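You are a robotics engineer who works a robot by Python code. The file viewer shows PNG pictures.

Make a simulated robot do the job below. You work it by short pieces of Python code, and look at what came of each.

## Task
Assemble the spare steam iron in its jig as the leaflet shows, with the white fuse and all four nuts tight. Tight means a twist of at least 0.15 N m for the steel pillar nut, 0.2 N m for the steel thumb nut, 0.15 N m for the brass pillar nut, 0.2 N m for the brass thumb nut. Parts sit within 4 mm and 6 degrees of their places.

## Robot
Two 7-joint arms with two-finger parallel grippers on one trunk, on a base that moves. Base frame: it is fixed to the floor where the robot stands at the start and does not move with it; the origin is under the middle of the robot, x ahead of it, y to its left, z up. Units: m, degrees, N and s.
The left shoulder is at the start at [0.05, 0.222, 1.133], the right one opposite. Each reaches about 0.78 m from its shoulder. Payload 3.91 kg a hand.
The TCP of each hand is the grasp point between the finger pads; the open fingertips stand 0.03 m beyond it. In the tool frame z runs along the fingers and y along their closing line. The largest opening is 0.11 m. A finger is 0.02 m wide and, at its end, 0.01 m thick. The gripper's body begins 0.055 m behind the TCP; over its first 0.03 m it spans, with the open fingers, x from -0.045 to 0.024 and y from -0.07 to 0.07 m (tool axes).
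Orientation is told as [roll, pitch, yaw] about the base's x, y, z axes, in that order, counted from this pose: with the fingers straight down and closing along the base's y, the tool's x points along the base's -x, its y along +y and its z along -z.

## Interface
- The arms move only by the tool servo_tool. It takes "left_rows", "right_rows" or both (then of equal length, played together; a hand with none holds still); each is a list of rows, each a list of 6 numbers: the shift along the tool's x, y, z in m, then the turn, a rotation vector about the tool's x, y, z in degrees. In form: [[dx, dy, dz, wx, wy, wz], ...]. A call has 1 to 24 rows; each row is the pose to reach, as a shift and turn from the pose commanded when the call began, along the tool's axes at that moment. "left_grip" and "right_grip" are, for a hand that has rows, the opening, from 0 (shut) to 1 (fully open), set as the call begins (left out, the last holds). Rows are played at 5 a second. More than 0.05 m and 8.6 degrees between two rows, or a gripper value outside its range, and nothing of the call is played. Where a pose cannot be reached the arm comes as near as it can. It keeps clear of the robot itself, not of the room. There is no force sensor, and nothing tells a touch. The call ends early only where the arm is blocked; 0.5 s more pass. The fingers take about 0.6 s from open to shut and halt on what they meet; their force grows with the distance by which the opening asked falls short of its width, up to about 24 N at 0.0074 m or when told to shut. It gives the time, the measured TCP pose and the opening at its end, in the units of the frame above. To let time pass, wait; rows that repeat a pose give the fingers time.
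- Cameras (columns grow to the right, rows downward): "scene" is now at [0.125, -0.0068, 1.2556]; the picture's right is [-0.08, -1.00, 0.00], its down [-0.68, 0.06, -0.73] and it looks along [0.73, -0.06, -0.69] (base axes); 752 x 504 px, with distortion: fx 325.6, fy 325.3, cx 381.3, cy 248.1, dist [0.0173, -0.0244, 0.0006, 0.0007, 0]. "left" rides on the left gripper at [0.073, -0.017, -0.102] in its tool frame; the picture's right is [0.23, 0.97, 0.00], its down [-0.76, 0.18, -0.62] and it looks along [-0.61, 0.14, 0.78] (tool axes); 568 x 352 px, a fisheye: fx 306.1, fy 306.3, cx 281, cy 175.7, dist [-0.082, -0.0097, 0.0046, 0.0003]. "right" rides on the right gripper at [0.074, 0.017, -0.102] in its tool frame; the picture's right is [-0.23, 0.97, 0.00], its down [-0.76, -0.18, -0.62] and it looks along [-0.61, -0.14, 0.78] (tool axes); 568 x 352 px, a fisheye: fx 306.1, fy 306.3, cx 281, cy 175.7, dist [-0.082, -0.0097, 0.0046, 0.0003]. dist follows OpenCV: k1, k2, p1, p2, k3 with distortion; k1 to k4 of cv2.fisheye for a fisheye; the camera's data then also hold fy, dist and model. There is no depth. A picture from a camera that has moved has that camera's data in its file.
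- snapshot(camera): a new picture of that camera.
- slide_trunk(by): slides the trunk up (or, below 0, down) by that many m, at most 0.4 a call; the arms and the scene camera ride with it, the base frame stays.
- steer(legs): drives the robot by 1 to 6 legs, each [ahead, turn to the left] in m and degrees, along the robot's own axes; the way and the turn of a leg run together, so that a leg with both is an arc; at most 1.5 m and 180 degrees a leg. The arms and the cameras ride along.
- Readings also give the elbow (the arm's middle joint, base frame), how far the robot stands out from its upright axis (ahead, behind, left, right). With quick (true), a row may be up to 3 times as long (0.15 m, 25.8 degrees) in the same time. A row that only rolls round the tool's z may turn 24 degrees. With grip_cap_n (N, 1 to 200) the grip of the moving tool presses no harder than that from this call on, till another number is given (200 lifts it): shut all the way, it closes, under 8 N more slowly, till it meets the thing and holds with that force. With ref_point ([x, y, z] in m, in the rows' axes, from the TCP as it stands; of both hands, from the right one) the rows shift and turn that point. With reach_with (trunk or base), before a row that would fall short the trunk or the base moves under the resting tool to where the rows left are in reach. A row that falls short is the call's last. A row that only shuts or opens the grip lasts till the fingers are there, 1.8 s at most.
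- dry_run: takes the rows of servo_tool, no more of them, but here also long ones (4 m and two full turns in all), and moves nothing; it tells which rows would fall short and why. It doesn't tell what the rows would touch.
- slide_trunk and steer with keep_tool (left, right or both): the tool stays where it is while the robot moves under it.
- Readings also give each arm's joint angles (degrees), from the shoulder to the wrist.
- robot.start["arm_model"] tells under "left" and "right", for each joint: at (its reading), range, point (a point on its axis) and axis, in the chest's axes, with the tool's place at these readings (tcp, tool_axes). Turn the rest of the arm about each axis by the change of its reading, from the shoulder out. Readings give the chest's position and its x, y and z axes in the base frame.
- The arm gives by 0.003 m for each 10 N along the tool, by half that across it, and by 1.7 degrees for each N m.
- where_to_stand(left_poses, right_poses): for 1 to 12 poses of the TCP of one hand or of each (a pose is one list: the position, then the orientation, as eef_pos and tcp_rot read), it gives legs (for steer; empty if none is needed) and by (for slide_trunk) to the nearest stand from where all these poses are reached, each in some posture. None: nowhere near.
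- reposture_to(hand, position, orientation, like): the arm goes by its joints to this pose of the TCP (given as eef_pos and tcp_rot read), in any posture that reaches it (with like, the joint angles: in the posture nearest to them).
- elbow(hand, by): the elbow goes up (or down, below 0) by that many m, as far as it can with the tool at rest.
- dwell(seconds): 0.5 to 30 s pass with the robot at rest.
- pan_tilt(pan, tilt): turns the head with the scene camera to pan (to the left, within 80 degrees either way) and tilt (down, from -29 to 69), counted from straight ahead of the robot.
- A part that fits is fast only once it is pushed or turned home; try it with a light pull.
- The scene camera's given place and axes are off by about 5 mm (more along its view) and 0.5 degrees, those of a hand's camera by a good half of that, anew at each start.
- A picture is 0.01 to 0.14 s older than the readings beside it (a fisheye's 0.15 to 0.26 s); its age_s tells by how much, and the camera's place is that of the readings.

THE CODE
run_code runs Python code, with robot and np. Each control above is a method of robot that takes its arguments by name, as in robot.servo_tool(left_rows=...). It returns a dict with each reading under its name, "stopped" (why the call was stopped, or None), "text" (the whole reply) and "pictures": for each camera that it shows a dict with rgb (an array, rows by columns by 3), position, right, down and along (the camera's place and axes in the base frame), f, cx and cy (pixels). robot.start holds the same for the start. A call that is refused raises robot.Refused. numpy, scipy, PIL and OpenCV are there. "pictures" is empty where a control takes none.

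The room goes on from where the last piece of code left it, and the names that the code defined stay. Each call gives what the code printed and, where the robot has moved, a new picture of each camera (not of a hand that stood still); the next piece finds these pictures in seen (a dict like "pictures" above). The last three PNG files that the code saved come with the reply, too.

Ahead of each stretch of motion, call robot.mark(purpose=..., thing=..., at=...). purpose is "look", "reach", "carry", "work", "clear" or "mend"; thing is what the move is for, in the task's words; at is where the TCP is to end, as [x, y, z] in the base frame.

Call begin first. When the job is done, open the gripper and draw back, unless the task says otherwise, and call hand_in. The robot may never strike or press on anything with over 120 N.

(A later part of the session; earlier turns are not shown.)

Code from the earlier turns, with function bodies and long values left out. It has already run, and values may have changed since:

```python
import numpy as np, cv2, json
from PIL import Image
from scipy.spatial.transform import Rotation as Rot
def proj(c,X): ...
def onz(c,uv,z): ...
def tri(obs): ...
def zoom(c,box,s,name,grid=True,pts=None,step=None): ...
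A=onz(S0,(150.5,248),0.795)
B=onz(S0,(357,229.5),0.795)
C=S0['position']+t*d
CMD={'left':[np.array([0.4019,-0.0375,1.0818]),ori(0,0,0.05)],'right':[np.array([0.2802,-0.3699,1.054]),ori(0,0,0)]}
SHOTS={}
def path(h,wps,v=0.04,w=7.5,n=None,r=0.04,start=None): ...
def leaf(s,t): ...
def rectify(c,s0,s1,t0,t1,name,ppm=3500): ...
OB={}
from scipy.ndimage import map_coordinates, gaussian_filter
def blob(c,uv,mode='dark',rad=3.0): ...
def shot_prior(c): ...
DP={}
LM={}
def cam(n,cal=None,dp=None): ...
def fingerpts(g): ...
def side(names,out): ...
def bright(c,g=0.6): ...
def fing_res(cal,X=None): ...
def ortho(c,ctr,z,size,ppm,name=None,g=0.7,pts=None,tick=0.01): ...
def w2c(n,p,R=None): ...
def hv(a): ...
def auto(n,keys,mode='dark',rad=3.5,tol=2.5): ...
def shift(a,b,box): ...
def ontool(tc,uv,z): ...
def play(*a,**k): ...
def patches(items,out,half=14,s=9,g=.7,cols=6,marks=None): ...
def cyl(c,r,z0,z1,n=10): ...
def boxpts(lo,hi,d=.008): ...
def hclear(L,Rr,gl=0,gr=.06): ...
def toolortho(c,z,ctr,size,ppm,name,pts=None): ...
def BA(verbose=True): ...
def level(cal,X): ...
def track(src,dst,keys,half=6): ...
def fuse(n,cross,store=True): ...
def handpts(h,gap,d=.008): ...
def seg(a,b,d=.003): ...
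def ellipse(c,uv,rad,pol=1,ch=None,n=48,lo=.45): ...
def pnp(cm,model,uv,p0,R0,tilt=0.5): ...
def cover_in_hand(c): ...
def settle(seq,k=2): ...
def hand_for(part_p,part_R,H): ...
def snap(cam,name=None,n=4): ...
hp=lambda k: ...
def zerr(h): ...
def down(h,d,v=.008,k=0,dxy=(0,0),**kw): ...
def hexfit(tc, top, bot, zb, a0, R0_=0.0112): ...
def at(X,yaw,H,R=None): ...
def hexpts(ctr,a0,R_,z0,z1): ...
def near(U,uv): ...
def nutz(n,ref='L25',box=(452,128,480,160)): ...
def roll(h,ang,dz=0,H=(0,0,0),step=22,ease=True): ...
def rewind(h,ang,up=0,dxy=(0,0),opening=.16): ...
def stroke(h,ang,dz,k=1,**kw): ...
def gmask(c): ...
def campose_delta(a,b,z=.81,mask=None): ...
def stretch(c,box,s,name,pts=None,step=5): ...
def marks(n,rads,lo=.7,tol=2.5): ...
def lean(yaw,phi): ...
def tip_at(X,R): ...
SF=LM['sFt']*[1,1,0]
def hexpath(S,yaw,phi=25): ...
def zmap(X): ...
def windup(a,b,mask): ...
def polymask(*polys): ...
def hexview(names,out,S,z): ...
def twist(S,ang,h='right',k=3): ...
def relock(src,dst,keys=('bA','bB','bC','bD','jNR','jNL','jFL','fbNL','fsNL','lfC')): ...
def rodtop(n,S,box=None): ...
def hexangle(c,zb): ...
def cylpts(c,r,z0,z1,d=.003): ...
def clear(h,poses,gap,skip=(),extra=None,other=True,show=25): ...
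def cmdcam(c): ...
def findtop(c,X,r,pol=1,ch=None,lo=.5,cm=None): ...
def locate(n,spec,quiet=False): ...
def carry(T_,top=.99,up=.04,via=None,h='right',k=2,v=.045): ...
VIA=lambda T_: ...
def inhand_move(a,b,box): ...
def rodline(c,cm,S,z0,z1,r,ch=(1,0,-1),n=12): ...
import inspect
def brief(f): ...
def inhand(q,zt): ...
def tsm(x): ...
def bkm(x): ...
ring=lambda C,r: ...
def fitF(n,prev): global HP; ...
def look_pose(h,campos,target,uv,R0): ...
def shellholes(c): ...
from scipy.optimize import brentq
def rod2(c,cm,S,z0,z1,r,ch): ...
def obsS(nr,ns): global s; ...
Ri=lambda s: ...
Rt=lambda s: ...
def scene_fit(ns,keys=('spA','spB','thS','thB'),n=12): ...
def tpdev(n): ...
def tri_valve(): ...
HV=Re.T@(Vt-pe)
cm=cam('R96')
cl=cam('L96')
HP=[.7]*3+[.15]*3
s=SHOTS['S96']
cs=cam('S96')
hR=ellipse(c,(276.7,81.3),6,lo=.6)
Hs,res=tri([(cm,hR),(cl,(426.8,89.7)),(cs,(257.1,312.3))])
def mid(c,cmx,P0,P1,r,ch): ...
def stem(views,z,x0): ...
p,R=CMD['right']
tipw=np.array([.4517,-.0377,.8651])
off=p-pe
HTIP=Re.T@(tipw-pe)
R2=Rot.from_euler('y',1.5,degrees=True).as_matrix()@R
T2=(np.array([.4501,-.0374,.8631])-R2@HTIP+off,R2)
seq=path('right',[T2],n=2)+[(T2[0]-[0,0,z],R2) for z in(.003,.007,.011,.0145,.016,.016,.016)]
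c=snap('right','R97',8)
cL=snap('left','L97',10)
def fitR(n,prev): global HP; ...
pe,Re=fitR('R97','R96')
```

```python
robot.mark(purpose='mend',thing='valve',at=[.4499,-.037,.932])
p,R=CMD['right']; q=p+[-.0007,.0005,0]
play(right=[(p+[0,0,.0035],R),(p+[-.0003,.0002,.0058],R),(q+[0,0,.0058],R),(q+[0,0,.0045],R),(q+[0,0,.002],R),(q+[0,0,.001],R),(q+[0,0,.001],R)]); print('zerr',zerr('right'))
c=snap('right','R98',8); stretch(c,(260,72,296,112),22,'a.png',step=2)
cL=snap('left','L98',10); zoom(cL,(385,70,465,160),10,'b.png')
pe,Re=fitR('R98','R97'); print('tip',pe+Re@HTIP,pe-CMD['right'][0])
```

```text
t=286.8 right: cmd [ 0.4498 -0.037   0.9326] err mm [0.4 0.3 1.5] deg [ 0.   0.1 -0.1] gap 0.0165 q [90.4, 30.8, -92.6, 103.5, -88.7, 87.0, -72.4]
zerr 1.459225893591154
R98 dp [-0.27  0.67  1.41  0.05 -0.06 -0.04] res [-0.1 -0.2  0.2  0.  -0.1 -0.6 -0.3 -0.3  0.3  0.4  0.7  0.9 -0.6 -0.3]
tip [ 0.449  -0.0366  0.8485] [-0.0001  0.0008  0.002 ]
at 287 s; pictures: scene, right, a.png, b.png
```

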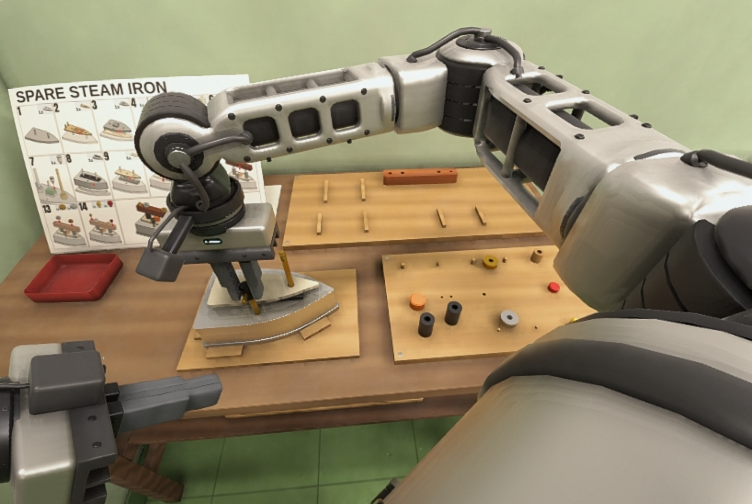

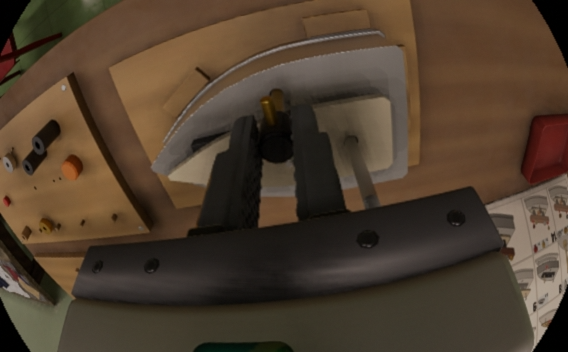

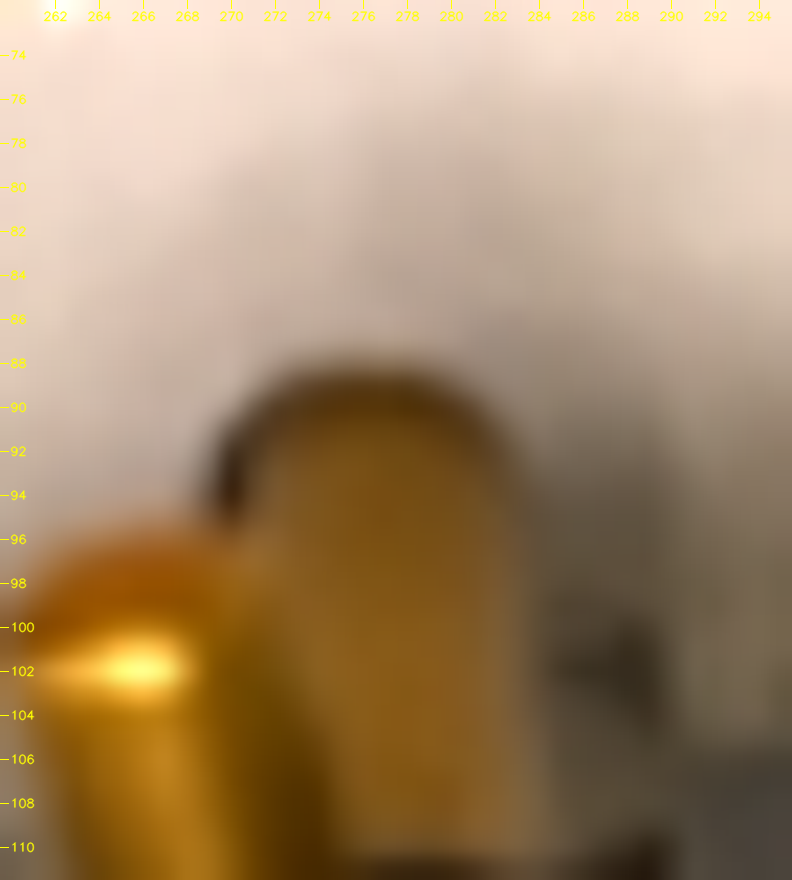

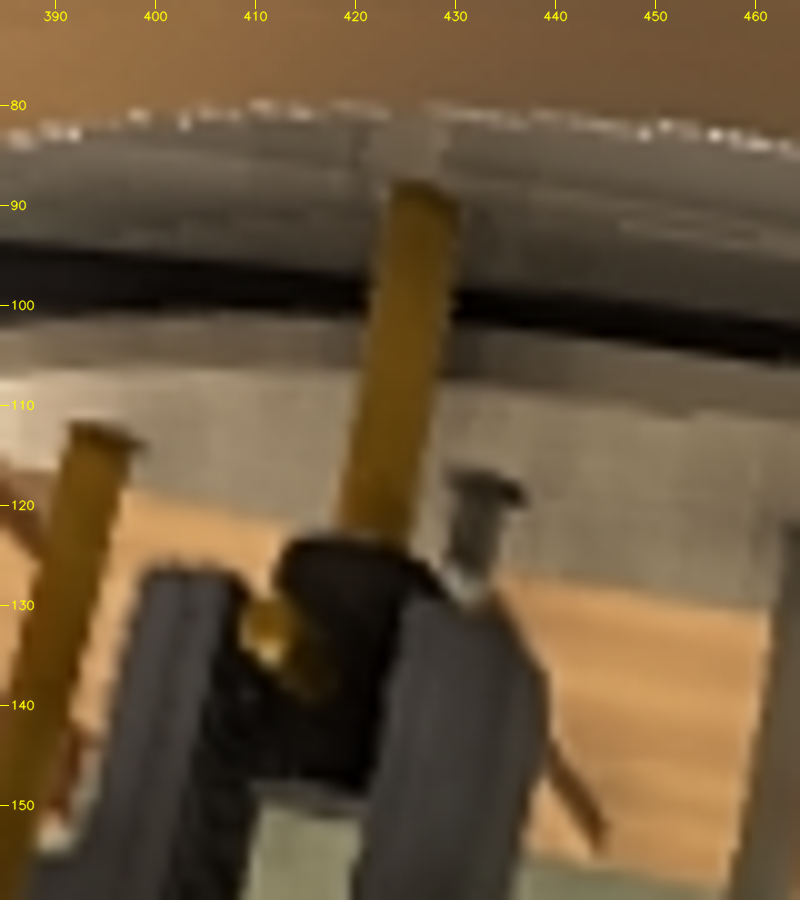

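```python
robot.mark(purpose='carry',thing='valve',at=[.4507,-.0375,.911])
down('right',.0158,v=.005,k=2,dxy=(.0009,-.0005)); print('zerr',zerr('right'))
c=snap('right','R99',8); pe,Re=fitR('R99','R98'); print('tip',pe+Re@HTIP,pe-CMD['right'][0])
cL=snap('left','L99',10); zoom(cL,(385,70,465,160),10,'b.png')
```

```text
t=288.3 right: cmd [ 0.4507 -0.0375  0.9168] err mm [-0.6 -0.1  3.7] deg [ 0.1  0.2 -0.1] gap 0.0165 q [89.0, 30.9, -93.4, 103.3, -90.2, 85.7, -72.6]
zerr 3.6592258935911337
lost thS 0.95
R99 dp [-0.29  0.45  2.33  0.01 -0.1  -0.05] res [-0.2 -0.4  0.  -0.2 -0.5 -0.6  0.5  0.5  0.7  1.2 -0.6 -0.4]
tip [ 0.4495 -0.0375  0.8345] [-0.0005  0.0004  0.0038]
at 288 s; pictures: scene, right, b.png
```

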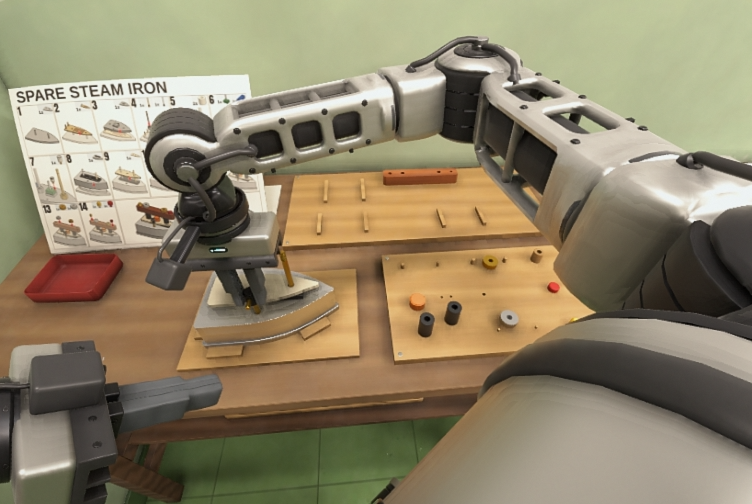

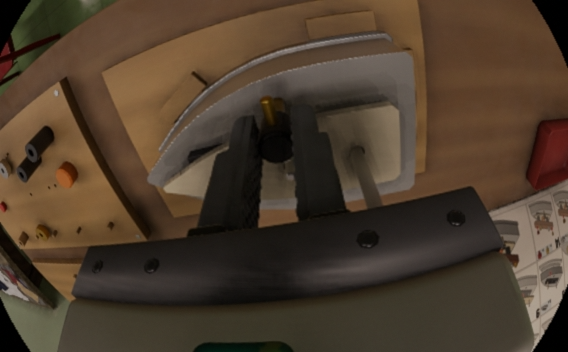

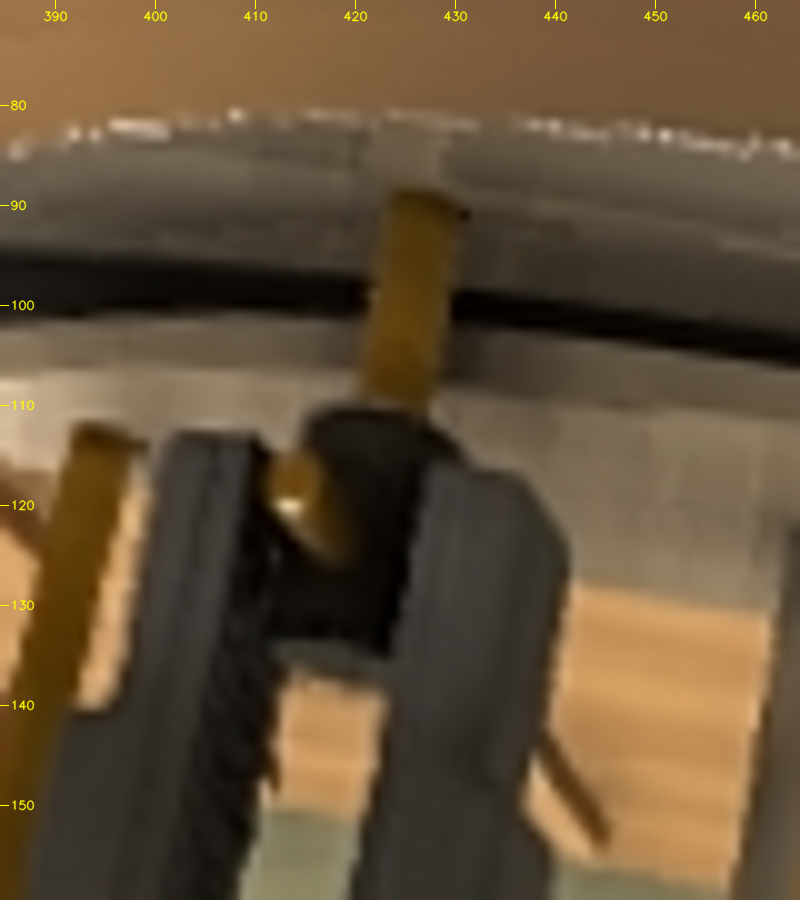

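```python
down('right',.0025,v=.004,k=2); print('zerr',zerr('right'))
c=snap('right','R100',8); pe,Re=fitR('R100','R99'); print('tip',pe+Re@HTIP,pe-CMD['right'][0])
cL=snap('left','L100',10); print('cap shift',shift(SHOTS['L99'],cL,(398,108,442,140)),'bg',shift(SHOTS['L99'],cL,(450,85,500,135)))
```

```text
t=289.2 right: cmd [ 0.4507 -0.0375  0.9143] err mm [-0.9  0.7  5.5] deg [ 0.1  0.2 -0.2] gap 0.0165 q [88.8, 30.9, -93.5, 103.1, -90.2, 85.6, -72.8]
zerr 5.4592258935910465
R100 dp [-0.04  0.39  3.4   0.02 -0.08  0.03] res [-0.3 -0.5  0.2 -0.2 -0.5 -0.8  0.3  0.4  1.3  1.4 -1.  -0.3]
tip [ 0.4496 -0.0372  0.8338] [-0.0004  0.0007  0.0056]
cap shift [ 0.5329 -1.0066] bg [0.1138 0.074 ]
at 289 s; pictures: scene
```

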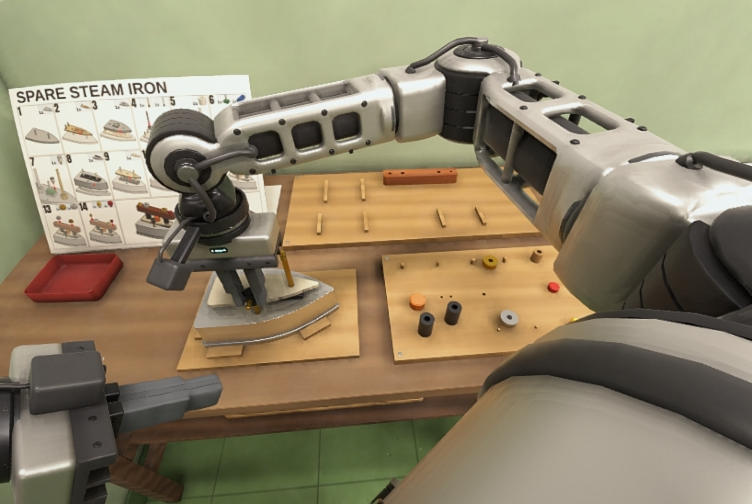

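```python
p,R=CMD['right']
play(right=[(p+[.0002,.0004,.0005],R),(p+[.0003,.0008,.0005],R),(p+[.0003,.0008,0],R),(p+[.0003,.0008,0],R)]); print('zerr',zerr('right'))
c=snap('right','R101',8); pe,Re=fitR('R101','R100'); print('tip',pe+Re@HTIP,pe-CMD['right'][0])
cL=snap('left','L101',10); print('cap shift',shift(SHOTS['L100'],cL,(398,108,442,140)),'bg',shift(SHOTS['L100'],cL,(450,85,500,135)))
stretch(cL,(405,80,445,120),20,'b.png',step=2)
```

```text
t=290.1 right: cmd [ 0.451  -0.0367  0.9143] err mm [-1.3  0.3  5.5] deg [-0.3  0.2 -0.3] gap 0.0165 q [88.9, 30.7, -93.5, 102.9, -90.2, 85.8, -72.7]
zerr 5.4592258935910465
R101 dp [-0.08 -0.09  2.92 -0.02 -0.1  -0.  ] res [-0.2 -0.3  0.1 -0.2 -0.4 -0.5  0.5  0.3  0.7  1.2 -0.8 -0.3]
tip [ 0.4497 -0.0375  0.8333] [-0.0006  0.      0.0051]
cap shift [ 0.388  -0.0127] bg [ 0.1128 -0.0778]
at 290 s; pictures: scene, b.png
```

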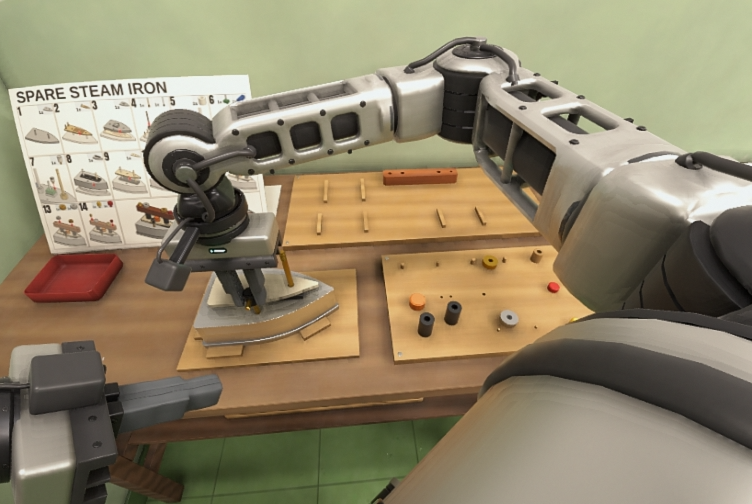

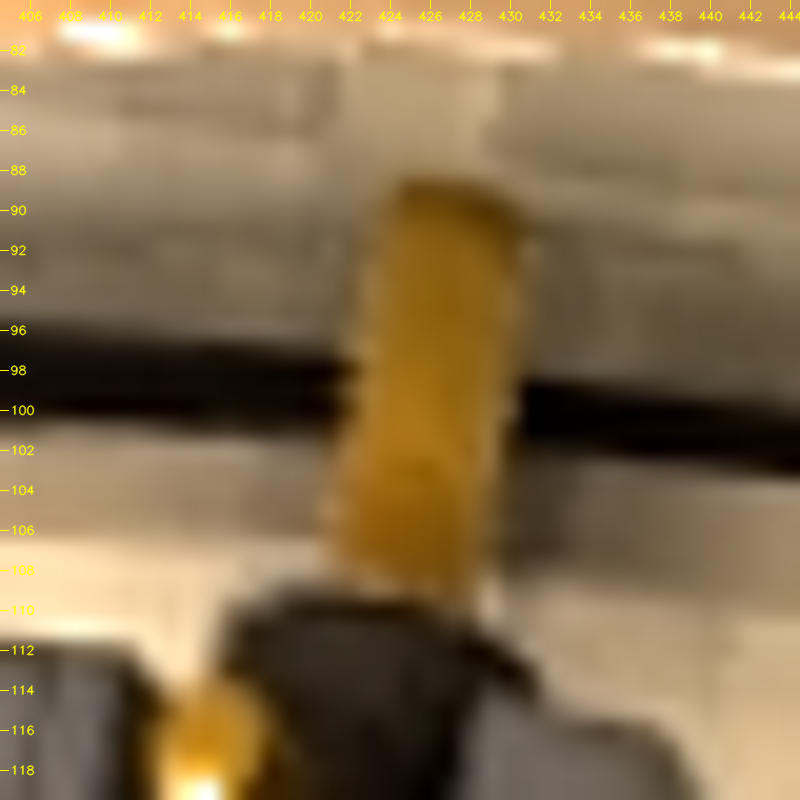

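```python
for n in('L97','L98','L99','L100','L101'):
    c=SHOTS[n]; print(n,'jig',np.round(shift(SHOTS['L96'],c,(435,15,530,45)),2),'shell edge',np.round(shift(SHOTS['L96'],c,(440,76,500,92)),2),'shell rear',np.round(shift(SHOTS['L96'],c,(492,80,515,125)),2),'tip',np.round(shift(SHOTS['L96'],c,(352,85,378,110)),2),'pillar',np.round(shift(SHOTS['L96'],c,(448,165,470,198)),2))
s,cs=scene_fit('S101')
print('scene shell',shift(SHOTS['S96'],s,(190,312,245,335)),shift(SHOTS['S96'],s,(300,278,340,305)),'jig',shift(SHOTS['S96'],s,(200,345,260,370)),shift(SHOTS['S96'],s,(300,322,362,360)))
for n in('R73','R74','R75','R76','R64','R65','R60','R69'):
    if (n,'cS') in OB: print(n,(onz(cam(n),OB[(n,'cS')],.8357)-LM['cS'])*1e3)
c=SHOTS['R101']; print(ellipse(c,(276,149),15,pol=1,lo=.8),ellipse(SHOTS['R96'],(276,149),15,pol=1,lo=.8), shift(SHOTS['R96'],c,(260,94,280,128)))
```

```text
L97 jig [0.21 0.16] shell edge [1.2  0.31] shell rear [ 0.3  -0.08] tip [0.1  0.08] pillar [0.32 0.2 ]
L98 jig [-0.08 -0.12] shell edge [-0.36 -0.18] shell rear [-0.   -0.16] tip [-0.18 -0.11] pillar [-0.38  0.88]
L99 jig [0.06 0.07] shell edge [7.46 1.66] shell rear [0.16 0.46] tip [0.58 0.06] pillar [-0.09  0.82]
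L100 jig [0.18 0.16] shell edge [0.95 0.76] shell rear [0.22 0.37] tip [0.75 0.1 ] pillar [0.15 0.34]
L101 jig [0.21 0.09] shell edge [9.99 2.24] shell rear [0.26 0.37] tip [0.67 0.05] pillar [0.3  0.21]
lost bB 0.75
lost bD 0.94
S101 dp [ 0.06 -0.02 -0.05  0.01 -0.01 -0.02] res [-0.2  0.3 -0.2  0.  -0.   0.1  0.   0.  -0.2 -0.  -0.1  0.4  0.1 -0.4  0.6 -0.4  0.1  0. ]
scene shell [ 0.1188 -0.5294] [-0.1744 -0.173 ] jig [-0.0346 -0.1819] [-0.2063 -0.0616]
R73 [ 0.0056 -0.2013 -0.1292]
R74 [ 0.05   -0.0276 -0.1292]
R75 [ 0.0663 -0.0137 -0.1292]
R76 [ 0.0856 -0.0043 -0.1292]
R64 [ 0.1339  0.1117 -0.1292]
R65 [ 0.0885  0.0143 -0.1292]
R60 [ 0.3944  0.2532 -0.1292]
R69 [ 0.2946  0.3723 -0.1292]
[276.0571 146.3492] [276.1052 148.9492] [-0.3067  0.4821]
at 290 s; pictures: none, as the robot has not moved
```

```python
def lfit(n,prev):
    global HP
    DP[n]=DP[prev].copy(); track(prev,n,[k for s_,k in OB if s_==prev]); return fuse(n,[])
lfit('L101','L96'); cl=cam('L101'); cL=SHOTS['L101']
for z in(.866,.871):
    print(z,(stem([(cL,cl),(s,cs)],z,LM['cS'][:2])-LM['cS'][:2])*1e3)
for z in(.879,.885,.893,.901,.907):
    print('R96',z,(stem([(SHOTS['L96'],cam('L96')),(SHOTS['S96'],cam('S96'))],z,LM['cS'][:2]+[.001,0])-LM['cS'][:2])*1e3)
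print('pillar check',(stem([(cL,cl),(s,cs)],.895,SF[:2])-SF[:2])*1e3,(stem([(SHOTS['L96'],cam('L96')),(SHOTS['S96'],cam('S96'))],.90,SF[:2])-SF[:2])*1e3)
stretch(s,(240,290,275,322),26,'c.png',step=2,pts=proj(cs,[np.r_[LM['cS'][:2],z] for z in np.arange(.8597,.90,.01)]))
```

```text
L101 dp [ 0.04 -0.03 -0.05  0.06 -0.01  0.11] res [-0.2  0.   0.3  0.2  0.7 -0.2 -0.2 -1.3  0.   0.6  1.4 -0.   0.1  0.5 -1.1 -0.3  0.   0.4 -0.6  0.1]
   left [-0.31 -0.93] -0.27 dia 5.6
   scene [ 0.4  -0.66] 0.58 dia 5.6
0.866 [ 1.2501 -0.1213]
   left [-0.31 -0.94] -3.64 dia 1.5
   scene [ 0.4  -0.66] -1.4 dia 10.8
0.871 [1.9032 3.2628]
   left [-0.31 -0.94] 0.13 dia 7.7
   scene [ 0.4  -0.67] 0.67 dia 5.0
R96 0.879 [ 1.929  -0.4477]
   left [-0.32 -0.95] 0.13 dia 7.6
   scene [ 0.41 -0.68] 1.05 dia 6.4
R96 0.885 [ 2.5107 -0.6421]
   left [-0.32 -0.96] 0.08 dia 7.9
   scene [ 0.41 -0.68] 0.59 dia 6.7
R96 0.893 [ 1.8324 -0.3588]
   left [-0.32 -0.97] 0.03 dia 7.5
   scene [ 0.42 -0.69] 0.43 dia 7.1
R96 0.901 [ 1.6314 -0.2367]
   left [-0.32 -0.97] -0.04 dia 7.4
   scene [ 0.42 -0.7 ] -0.08 dia 6.2
R96 0.907 [0.9333 0.0672]
   left [-0.36 -0.81] 0.27 dia 7.5
   scene [ 0.26 -0.68] 0.47 dia 7.2
   left [-0.37 -0.82] 0.33 dia 7.4
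   scene [ 0.27 -0.68] 0.47 dia 7.2
pillar check [ 0.4353 -0.5205] [ 0.3459 -0.5542]
at 290 s; pictures: c.png
```

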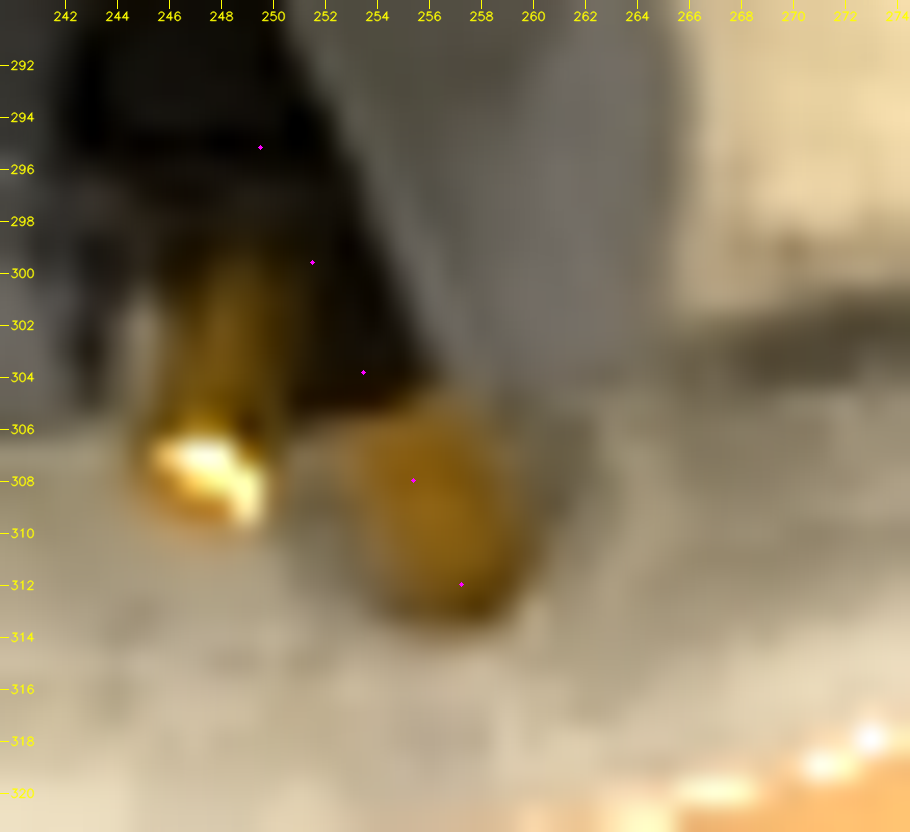

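```python
robot.mark(purpose='mend',thing='valve',at=[.4515,-.0371,.915])
p,R=CMD['right']; piv=p+R@HTIP+[0,0,.026]; Q=Rot.from_euler('y',1.3,degrees=True).as_matrix()
p2=piv+Q@(p-piv)+[-.0008,-.0004,0]; R2=Q@R
play(right=[(p+[0,0,.004],R),(p+[0,0,.0065],R),(p2+[0,0,.0065],R2),(p2+[0,0,.0055],R2),(p2+[0,0,.003],R2),(p2+[0,0,.001],R2),(p2,R2),(p2,R2),(p2,R2)]); print('zerr',zerr('right'))
c=snap('right','R102',8); pe,Re=fitR('R102','R101'); print('tip',pe+Re@HTIP,pe-CMD['right'][0])
cL=snap('left','L102',10); stretch(cL,(405,80,445,120),20,'b.png',step=2)
```

```text
t=292.0 right: cmd [ 0.4516 -0.0371  0.9143] err mm [ 0.7 -0.3  5.3] deg [ 0.2 -0.3 -0.4] gap 0.0165 q [88.5, 31.2, -93.1, 102.6, -89.6, 85.5, -73.5]
zerr 5.2895070931126
lost nsFL 0.94
R102 dp [ 0.05 -0.61  1.76 -0.12 -0.03  0.04] res [-0.5 -0.2  0.1  0.3 -0.2  0.2  0.6  0.3 -0.2 -0.3]
tip [ 0.4496 -0.0384  0.8321] [ 0.0003 -0.0007  0.0039]
at 292 s; pictures: scene, b.png
```

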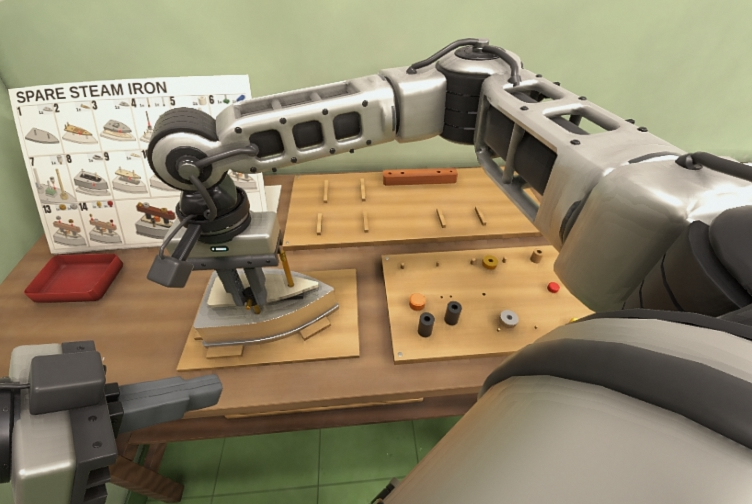

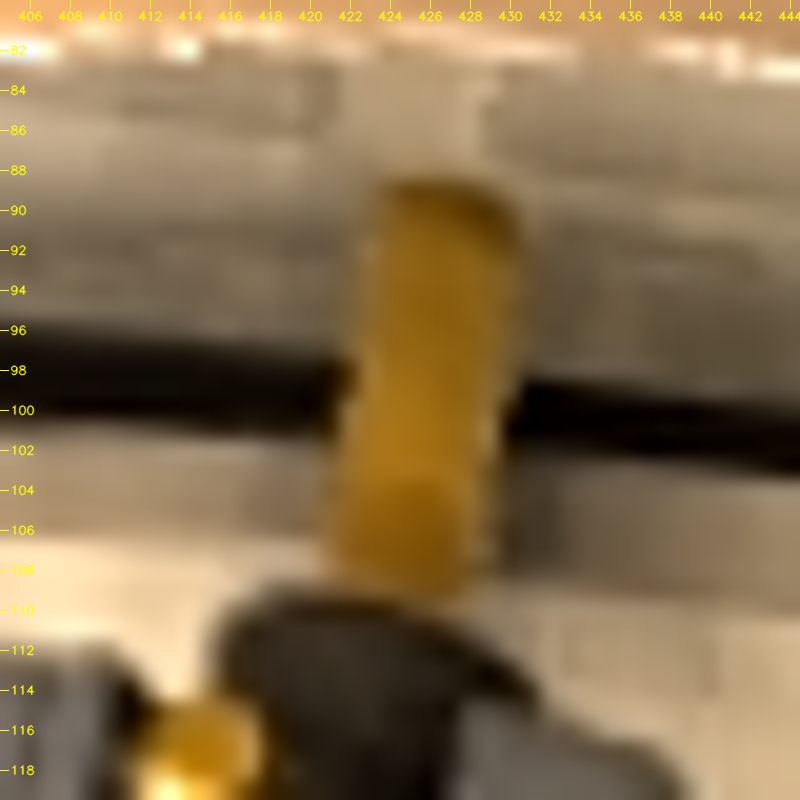

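```python
lfit('L102','L96')
def rimz(cl,xy,r,v):
    f=lambda z:proj(cl,ring(np.r_[xy,z],r))[:,1].min()-v
    return brentq(f,.80,.98)
cl=cam('L96')
zc=rimz(cl,[.4508,-.0375],.0083,141.2); zt=rimz(cl,[.4525,-.0377],.002,94.4); zs=rimz(cl,[.4523,-.0377],.0036,101.0); print('L96 cap bottom',zc,'tip',zt,'shoulder',zs)
z2=rimz(cam('L102'),[.4508,-.0375],.0083,109.2); print('now cap bottom',z2,'tip',z2-(zc-zt),'shoulder',z2-(zc-zs))
z3=rimz(cam('L96'),[.4500,-.0375],.0083,127.3); print('caught: cap bottom',z3,'shoulder',z3-(zc-zs),'tip',z3-(zc-zt))
stretch(SHOTS['L96'],(412,88,440,112),30,'a.png',step=2,pts=proj(cl,np.vstack([ring(np.r_[.4525,-.0377,zt],.002),ring(np.r_[.4523,-.0377,zs],.0036)])))
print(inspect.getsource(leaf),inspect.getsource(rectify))
```

```text
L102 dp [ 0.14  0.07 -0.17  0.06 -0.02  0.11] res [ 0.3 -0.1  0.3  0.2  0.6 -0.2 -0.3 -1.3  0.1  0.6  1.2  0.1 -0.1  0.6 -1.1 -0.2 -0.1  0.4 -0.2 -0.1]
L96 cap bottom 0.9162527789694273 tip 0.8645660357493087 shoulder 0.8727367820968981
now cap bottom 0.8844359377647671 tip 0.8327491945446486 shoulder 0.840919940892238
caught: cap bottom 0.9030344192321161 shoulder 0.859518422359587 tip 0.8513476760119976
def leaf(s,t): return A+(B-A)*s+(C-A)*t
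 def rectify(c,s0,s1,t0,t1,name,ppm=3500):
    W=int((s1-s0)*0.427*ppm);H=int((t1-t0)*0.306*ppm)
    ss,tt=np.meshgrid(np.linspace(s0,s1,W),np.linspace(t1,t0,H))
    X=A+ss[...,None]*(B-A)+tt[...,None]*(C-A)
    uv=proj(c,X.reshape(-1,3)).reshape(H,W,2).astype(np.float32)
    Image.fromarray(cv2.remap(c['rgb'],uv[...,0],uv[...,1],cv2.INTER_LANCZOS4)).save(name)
at 292 s; pictures: a.png
```

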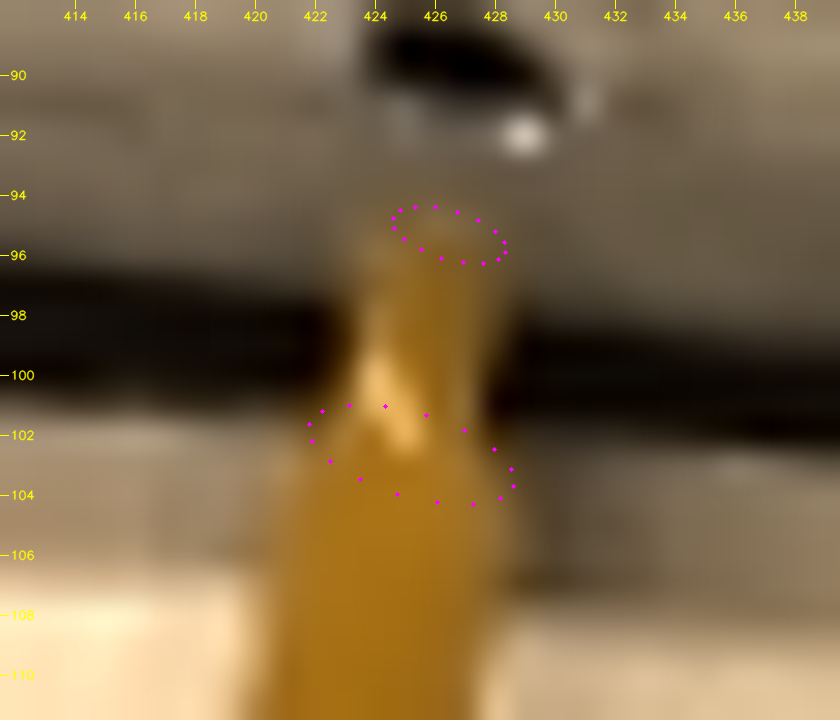

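```python
robot.mark(purpose='work',thing='valve',at=[.4512,-.037,.909])
def capz(n):
    cL=snap('left',n,10); lfit(n,'L96'); g=cL['f32'].mean(2); col=g[95:125,420:424].mean(1); d=np.diff(col); i=d[5:20].argmin()+5; w=np.clip(-d[i-2:i+3],0,None); v=95+(w*(np.arange(i-2,i+3)+.5)).sum()/w.sum()
    z=rimz(cam(n),[.4508,-.0375],.0083,v); print('v',v,'cap bottom',z,'shoulder above cover mm',(z-(zc-zs)-.8357)*1e3); return cL
down('right',.0035,v=.003,k=2,dxy=(-.0003,.0002)); print('zerr',zerr('right'))
cL=capz('L103'); stretch(cL,(400,80,450,140),14,'b.png',step=2)
```

```text
t=293.1 right: cmd [ 0.4513 -0.0369  0.9108] err mm [ 0. -0.  8.] deg [ 0.2 -0.2 -0.3] gap 0.0165 q [88.4, 31.1, -93.1, 102.5, -89.8, 85.5, -73.5]
zerr 7.9895070931125245
L103 dp [-0.03 -0.04 -0.06  0.07 -0.02  0.09] res [-0.1  0.1  0.3  0.2  0.7 -0.1 -0.2 -1.3  0.1  0.6  1.2 -0.  -0.   0.4 -1.  -0.3 -0.1  0.4 -0.4 -0. ]
v 108.89247151755137 cap bottom 0.8841187882815142 shoulder above cover mm 4.9027914089850855
at 293 s; pictures: scene, b.png
```

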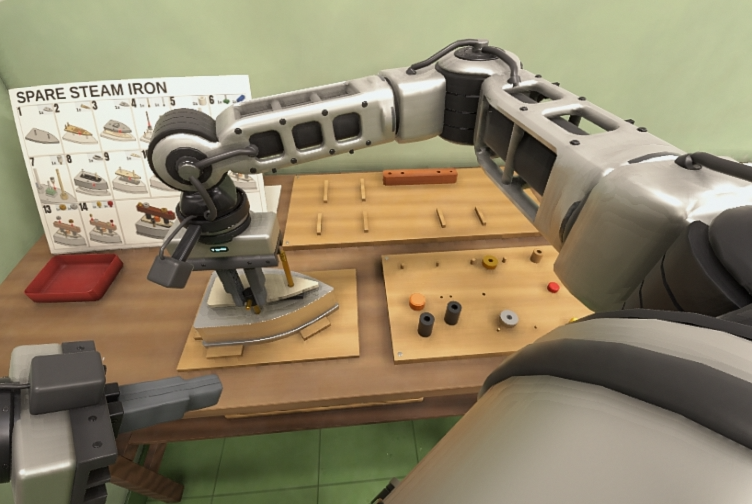

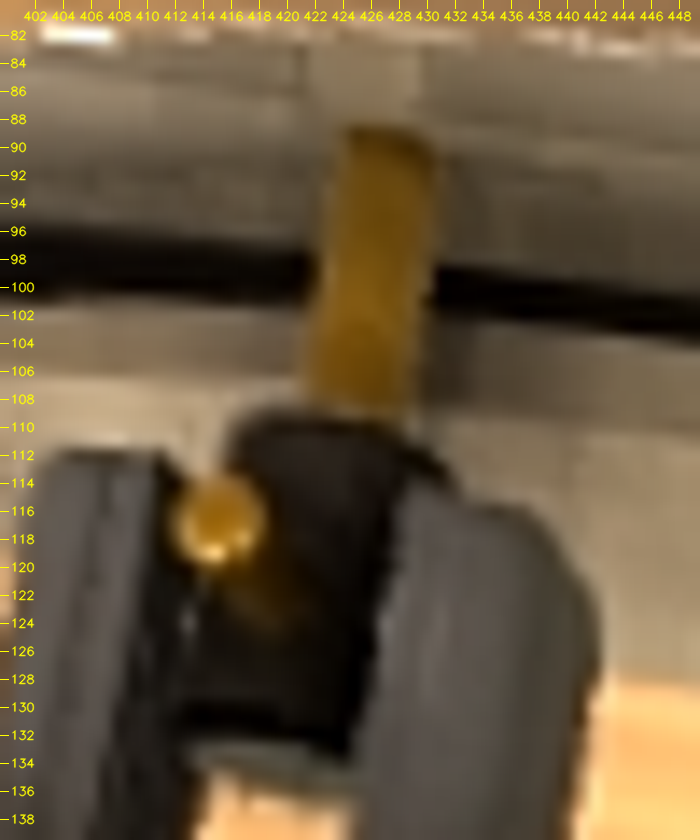

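```python
ims=[]
for n in('R73','R76','R64','R60'):
    cm=cam(n); u=np.round(proj(cm,LM['cS'])).astype(int); c=SHOTS[n]; b=(u[0]-9,max(u[1]-9,0),u[0]+9,max(u[1]-9,0)+18)
    stretch(c,b,28,'t.png',step=2,pts=proj(cm,np.vstack([ring(LM['cS'],.00275),LM['cS']-[0,0,.004],LM['cS']-[0,0,.008],LM['cS']-[0,0,.012]]))); ims.append(np.array(Image.open('t.png'))); print(n,cm['position'])
Image.fromarray(np.vstack([np.hstack(ims[:2]),np.hstack(ims[2:])])).save('a.png')
print(A,B,C)
best=[]
for (s_,t_) in((.5,.12),(.5,.38)):
  X=leaf(s_,t_); best=[]
  for k in SHOTS:
    c=SHOTS[k]
    try:
        cm=cam(k); u=proj(cm,X)
        if 20<u[0]<c['rgb'].shape[1]-20 and 10<u[1]<c['rgb'].shape[0]-10 and (X-cm['position'])@cm['along']>0: best.append((round(float(np.linalg.norm(X-cm['position'])),2),k,np.round(u).astype(int).tolist()))
    except Exception as e: pass
  print(X,sorted(best)[:22])
```

```text
R73 [ 0.4604 -0.0178  0.9962]
R76 [ 0.4606 -0.0186  0.982 ]
R64 [0.4994 0.048  1.0077]
R60 [0.4766 0.1436 0.9624]
[0.6518 0.4285 0.795 ] [0.6767 0.0023 0.795 ] [0.8035 0.4374 1.0608]
[0.6824 0.2165 0.8269] [(0.33, 'L79', [494, 217]), (0.34, 'L78', [489, 206]), (0.34, 'L80', [486, 198]), (0.36, 'R73', [528, 246]), (0.36, 'R74', [531, 250]), (0.36, 'R75', [532, 251]), (0.36, 'R76', [533, 253]), (0.36, 'R77', [533, 254]), (0.37, 'R13', [138, 318]), (0.38, 'R11', [143, 297]), (0.38, 'R12', [141, 302]), (0.39, 'R27', [67, 214]), (0.39, 'R280', [68, 214]), (0.39, 'R281', [67, 214]), (0.39, 'R282', [67, 215]), (0.39, 'R29', [67, 214]), (0.39, 'R30', [67, 214]), (0.39, 'R31', [66, 215]), (0.42, 'L84', [84, 229]), (0.42, 'L85', [83, 232]), (0.42, 'R24', [186, 278]), (0.43, 'R100', [495, 239])]
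[0.7219 0.2188 0.896 ] [(0.28, 'leaf1', [398, 30]), (0.34, 'L78', [525, 260]), (0.34, 'L79', [530, 272]), (0.35, 'L80', [523, 252]), (0.36, 'R74', [541, 313]), (0.36, 'R75', [542, 314]), (0.36, 'R76', [543, 317]), (0.36, 'R77', [543, 317]), (0.37, 'R73', [538, 309]), (0.38, 'R27', [25, 247]), (0.38, 'R280', [25, 247]), (0.38, 'R281', [25, 247]), (0.38, 'R282', [24, 247]), (0.38, 'R29', [25, 247]), (0.38, 'R30', [25, 247]), (0.38, 'R31', [24, 247]), (0.39, 'R11', [109, 341]), (0.42, 'L84', [47, 263]), (0.42, 'L85', [46, 267]), (0.42, 'R24', [156, 322]), (0.43, 'R102', [505, 296]), (0.44, 'L83', [65, 219])]
at 293 s; pictures: t.png, a.png
```

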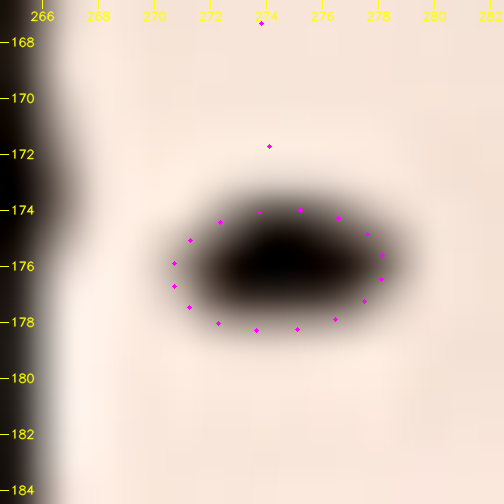

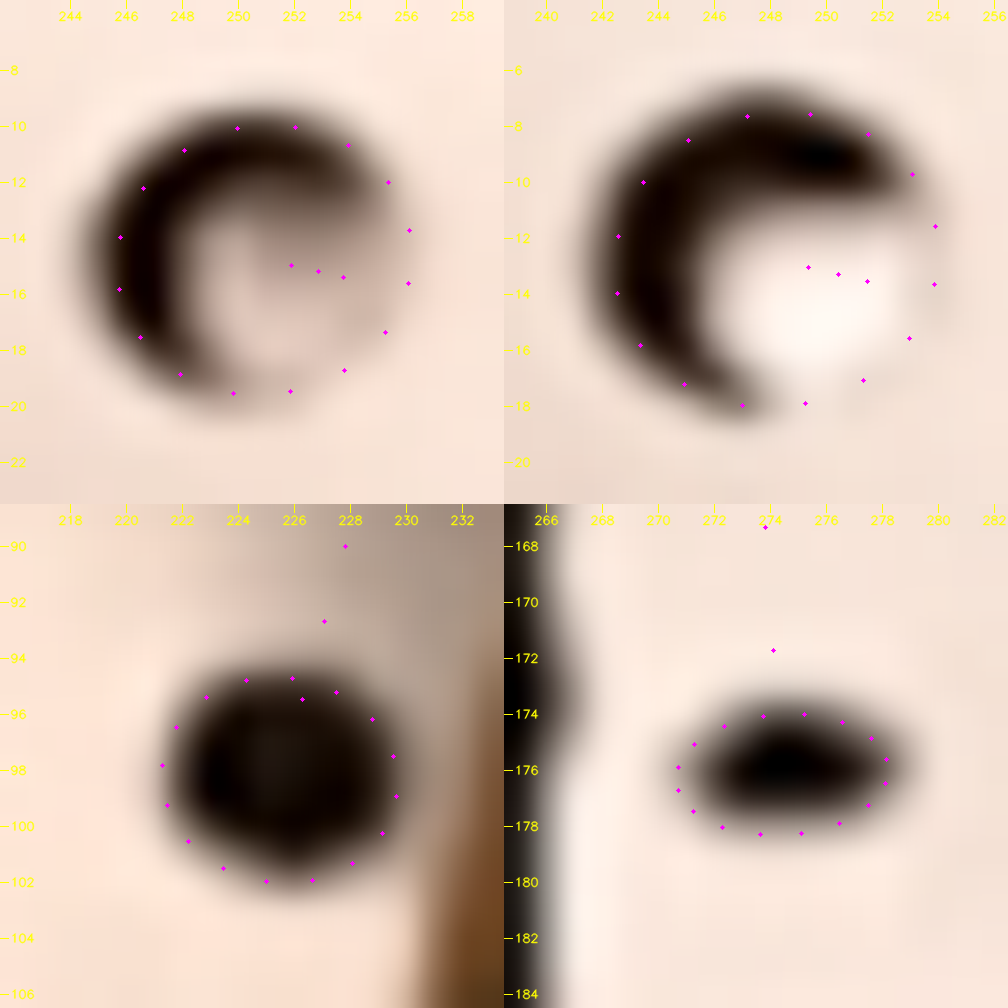

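```python
def rect2(n,s0,s1,t0,t1,ppm=7000):
    c=cam(n); W=int((s1-s0)*0.427*ppm);H=int((t1-t0)*0.306*ppm)
    ss,tt=np.meshgrid(np.linspace(s0,s1,W),np.linspace(t1,t0,H)); X=A+ss[...,None]*(B-A)+tt[...,None]*(C-A)
    uv=proj(c,X.reshape(-1,3)).reshape(H,W,2).astype(np.float32); return cv2.remap(c['rgb'],uv[...,0],uv[...,1],cv2.INTER_LANCZOS4)
Image.fromarray(np.vstack([rect2(n,.33,.72,.0,.28) for n in('L78','L79')])).save('a.png')
Image.fromarray(np.vstack([rect2(n,.40,.85,.27,.52,6500) for n in('L78','leaf1')])).save('b.png')
```

```text
at 293 s; pictures: a.png, b.png
```

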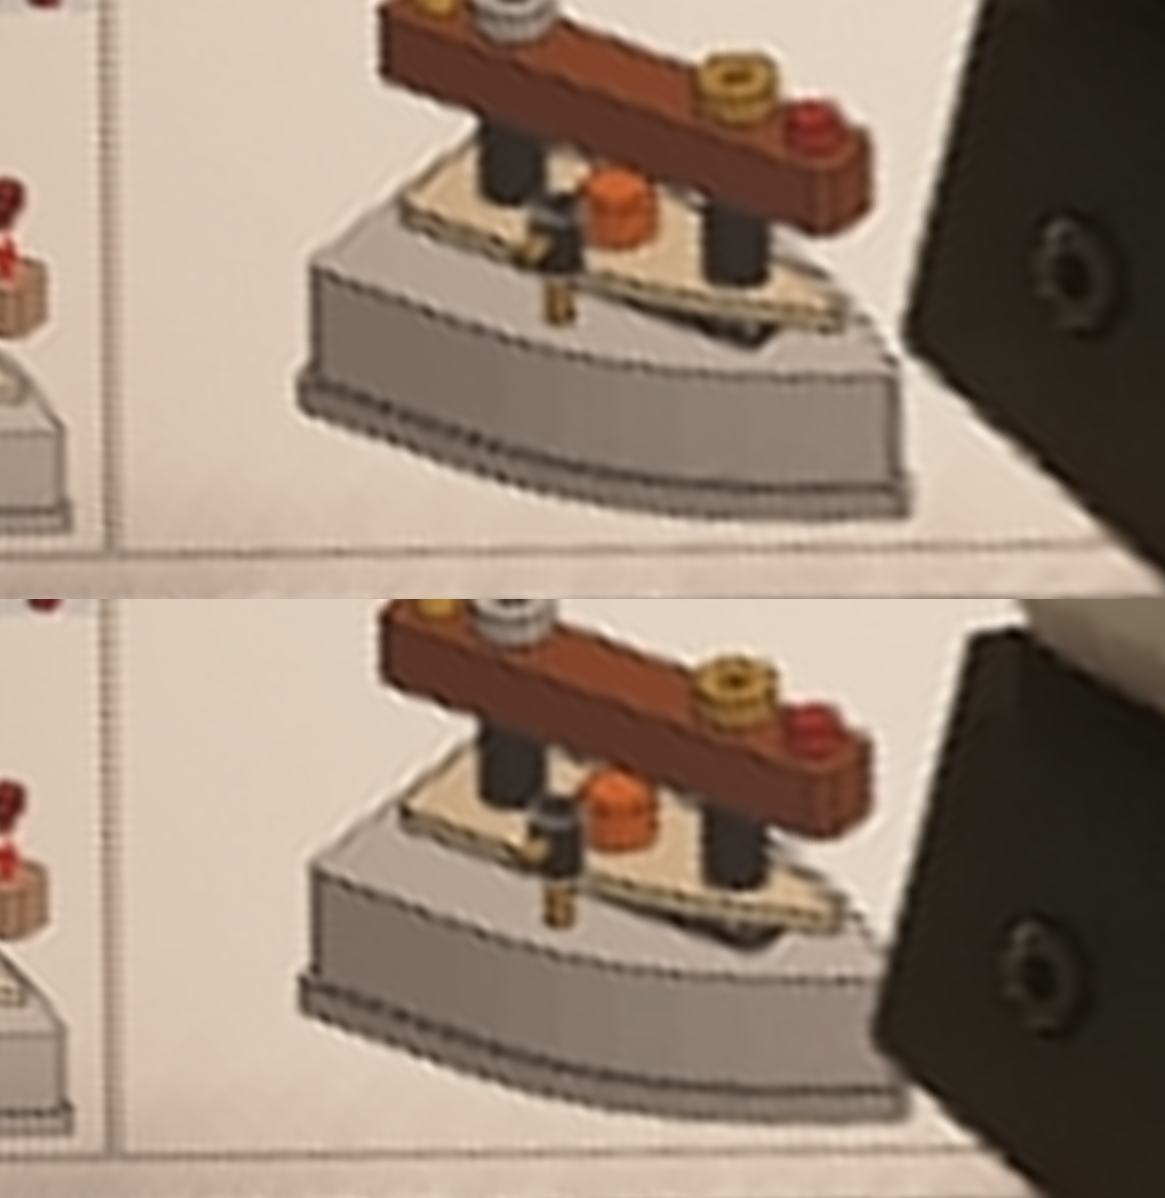

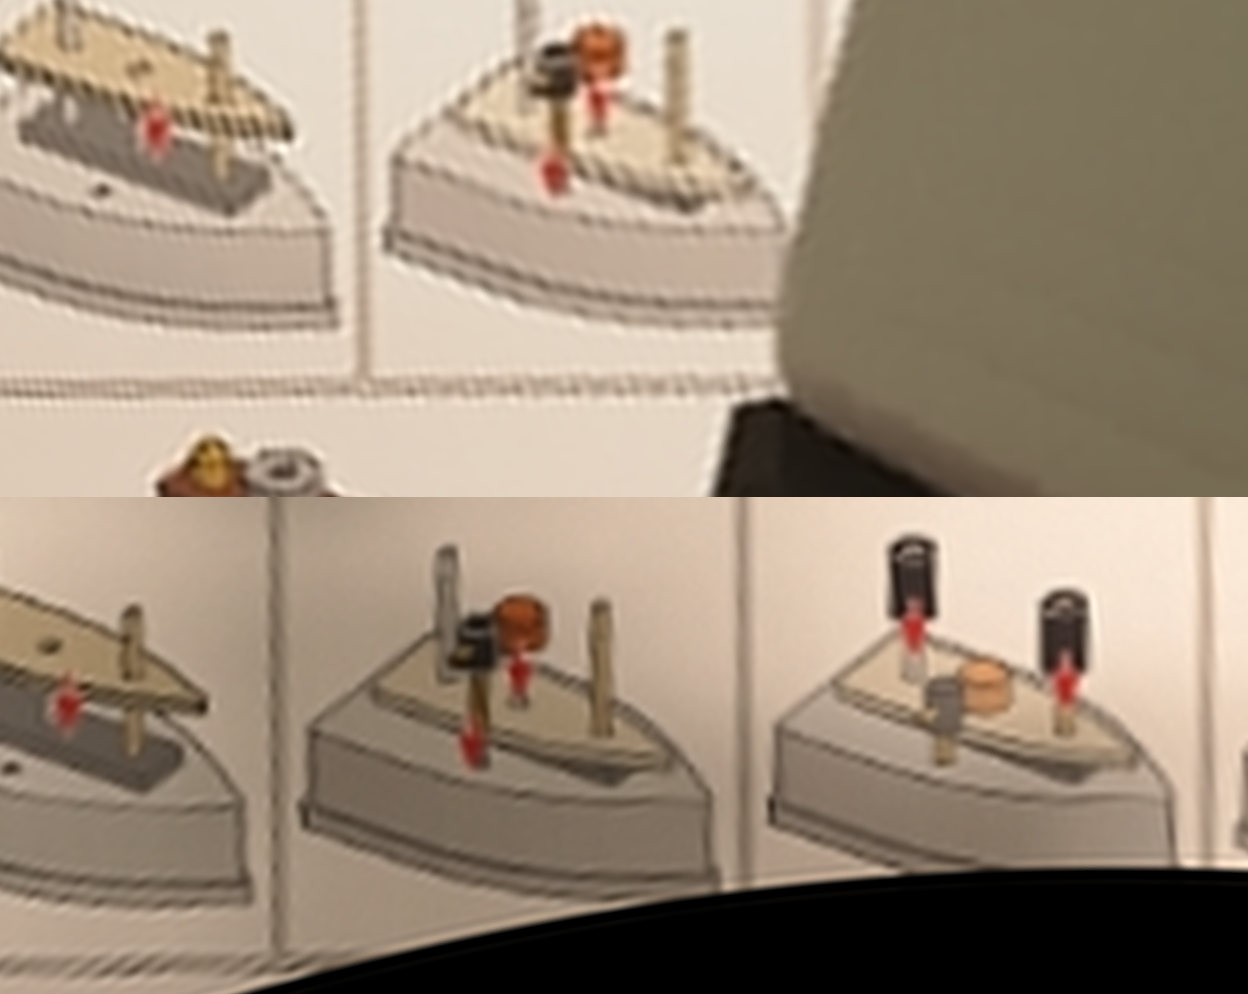

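```python
robot.mark(purpose='mend',thing='valve',at=[.4503,-.037,.912])
p,R=CMD['right']
W=[(0,0,3),(0,0,5),(-.6,.3,5),(-1.2,-.2,5),(-1.8,.3,5),(-2.2,0,5),(-2.2,0,5)]
play(right=[(p+np.array(w)*1e-3,R) for w in W]); print('zerr',zerr('right')); cL=capz('L104')
c=snap('right','R104',8); pe,Re=fitR('R104','R101'); print('tip',pe+Re@HTIP,pe-CMD['right'][0])
W=[(-1.5,0,4.5),(-1.3,0,3),(-1.3,0,1.5),(-1.3,0,1.5),(-1.3,0,1.5)]
play(right=[(p+np.array(w)*1e-3,R) for w in W]); print('zerr',zerr('right')); cL=capz('L105'); stretch(cL,(400,80,450,140),14,'b.png',step=2)
c=snap('right','R105',8); pe,Re=fitR('R105','R101'); print('tip',pe+Re@HTIP,pe-CMD['right'][0])
```

```text
t=294.6 right: cmd [ 0.4491 -0.0369  0.9158] err mm [ 1.8 -0.   2.9] deg [ 0.2 -0.5 -0.4] gap 0.0165 q [88.5, 31.0, -93.2, 102.8, -90.0, 85.6, -73.1]
zerr 2.889507093112531
L104 dp [ 0.32  0.13 -0.16  0.06 -0.02  0.12] res [ 0.2  0.1  0.2  0.4  0.5 -0.3 -0.2 -1.1 -0.1  0.4  1.2  0.2 -0.2  0.6 -1.1 -0.3 -0.2  0.4  0.2 -0.2]
v 108.3020431023337 cap bottom 0.8836028497959773 shoulder above cover mm 4.386852923448092
lost nsFL 0.94
R104 dp [ 1.52 -0.44  0.88 -0.09 -0.09  0.  ] res [-0.3 -0.3  0.   0.1 -0.5  0.2  0.7  0.5 -0.1 -0.1]
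tip [ 0.4493 -0.0378  0.8317] [ 0.0023 -0.0005  0.002 ]
t=295.7 right: cmd [ 0.45   -0.0369  0.9123] err mm [ 1.  -0.   6.4] deg [ 0.2 -0.4 -0.2] gap 0.0165 q [88.4, 31.1, -93.1, 102.7, -89.9, 85.5, -73.3]
zerr 6.38950709311259
L105 dp [ 0.14  0.01 -0.13  0.07 -0.02  0.11] res [ 0.3 -0.1  0.3  0.3  0.7 -0.2 -0.3 -1.3 -0.1  0.5  1.3  0.1 -0.   0.6 -1.2 -0.2 -0.   0.3 -0.4  0.1]
v 108.36387446765147 cap bottom 0.8836084298902565 shoulder above cover mm 4.392433017727293
lost nsFL 0.95
R105 dp [ 0.92 -0.7   2.13 -0.16 -0.08 -0.05] res [-0.6 -0.1 -0.1  0.1 -0.5  0.2  0.7  0.4  0.1 -0.1]
tip [ 0.4492 -0.0382  0.8309] [ 0.0013 -0.0007  0.0047]
at 296 s; pictures: scene, b.png
```

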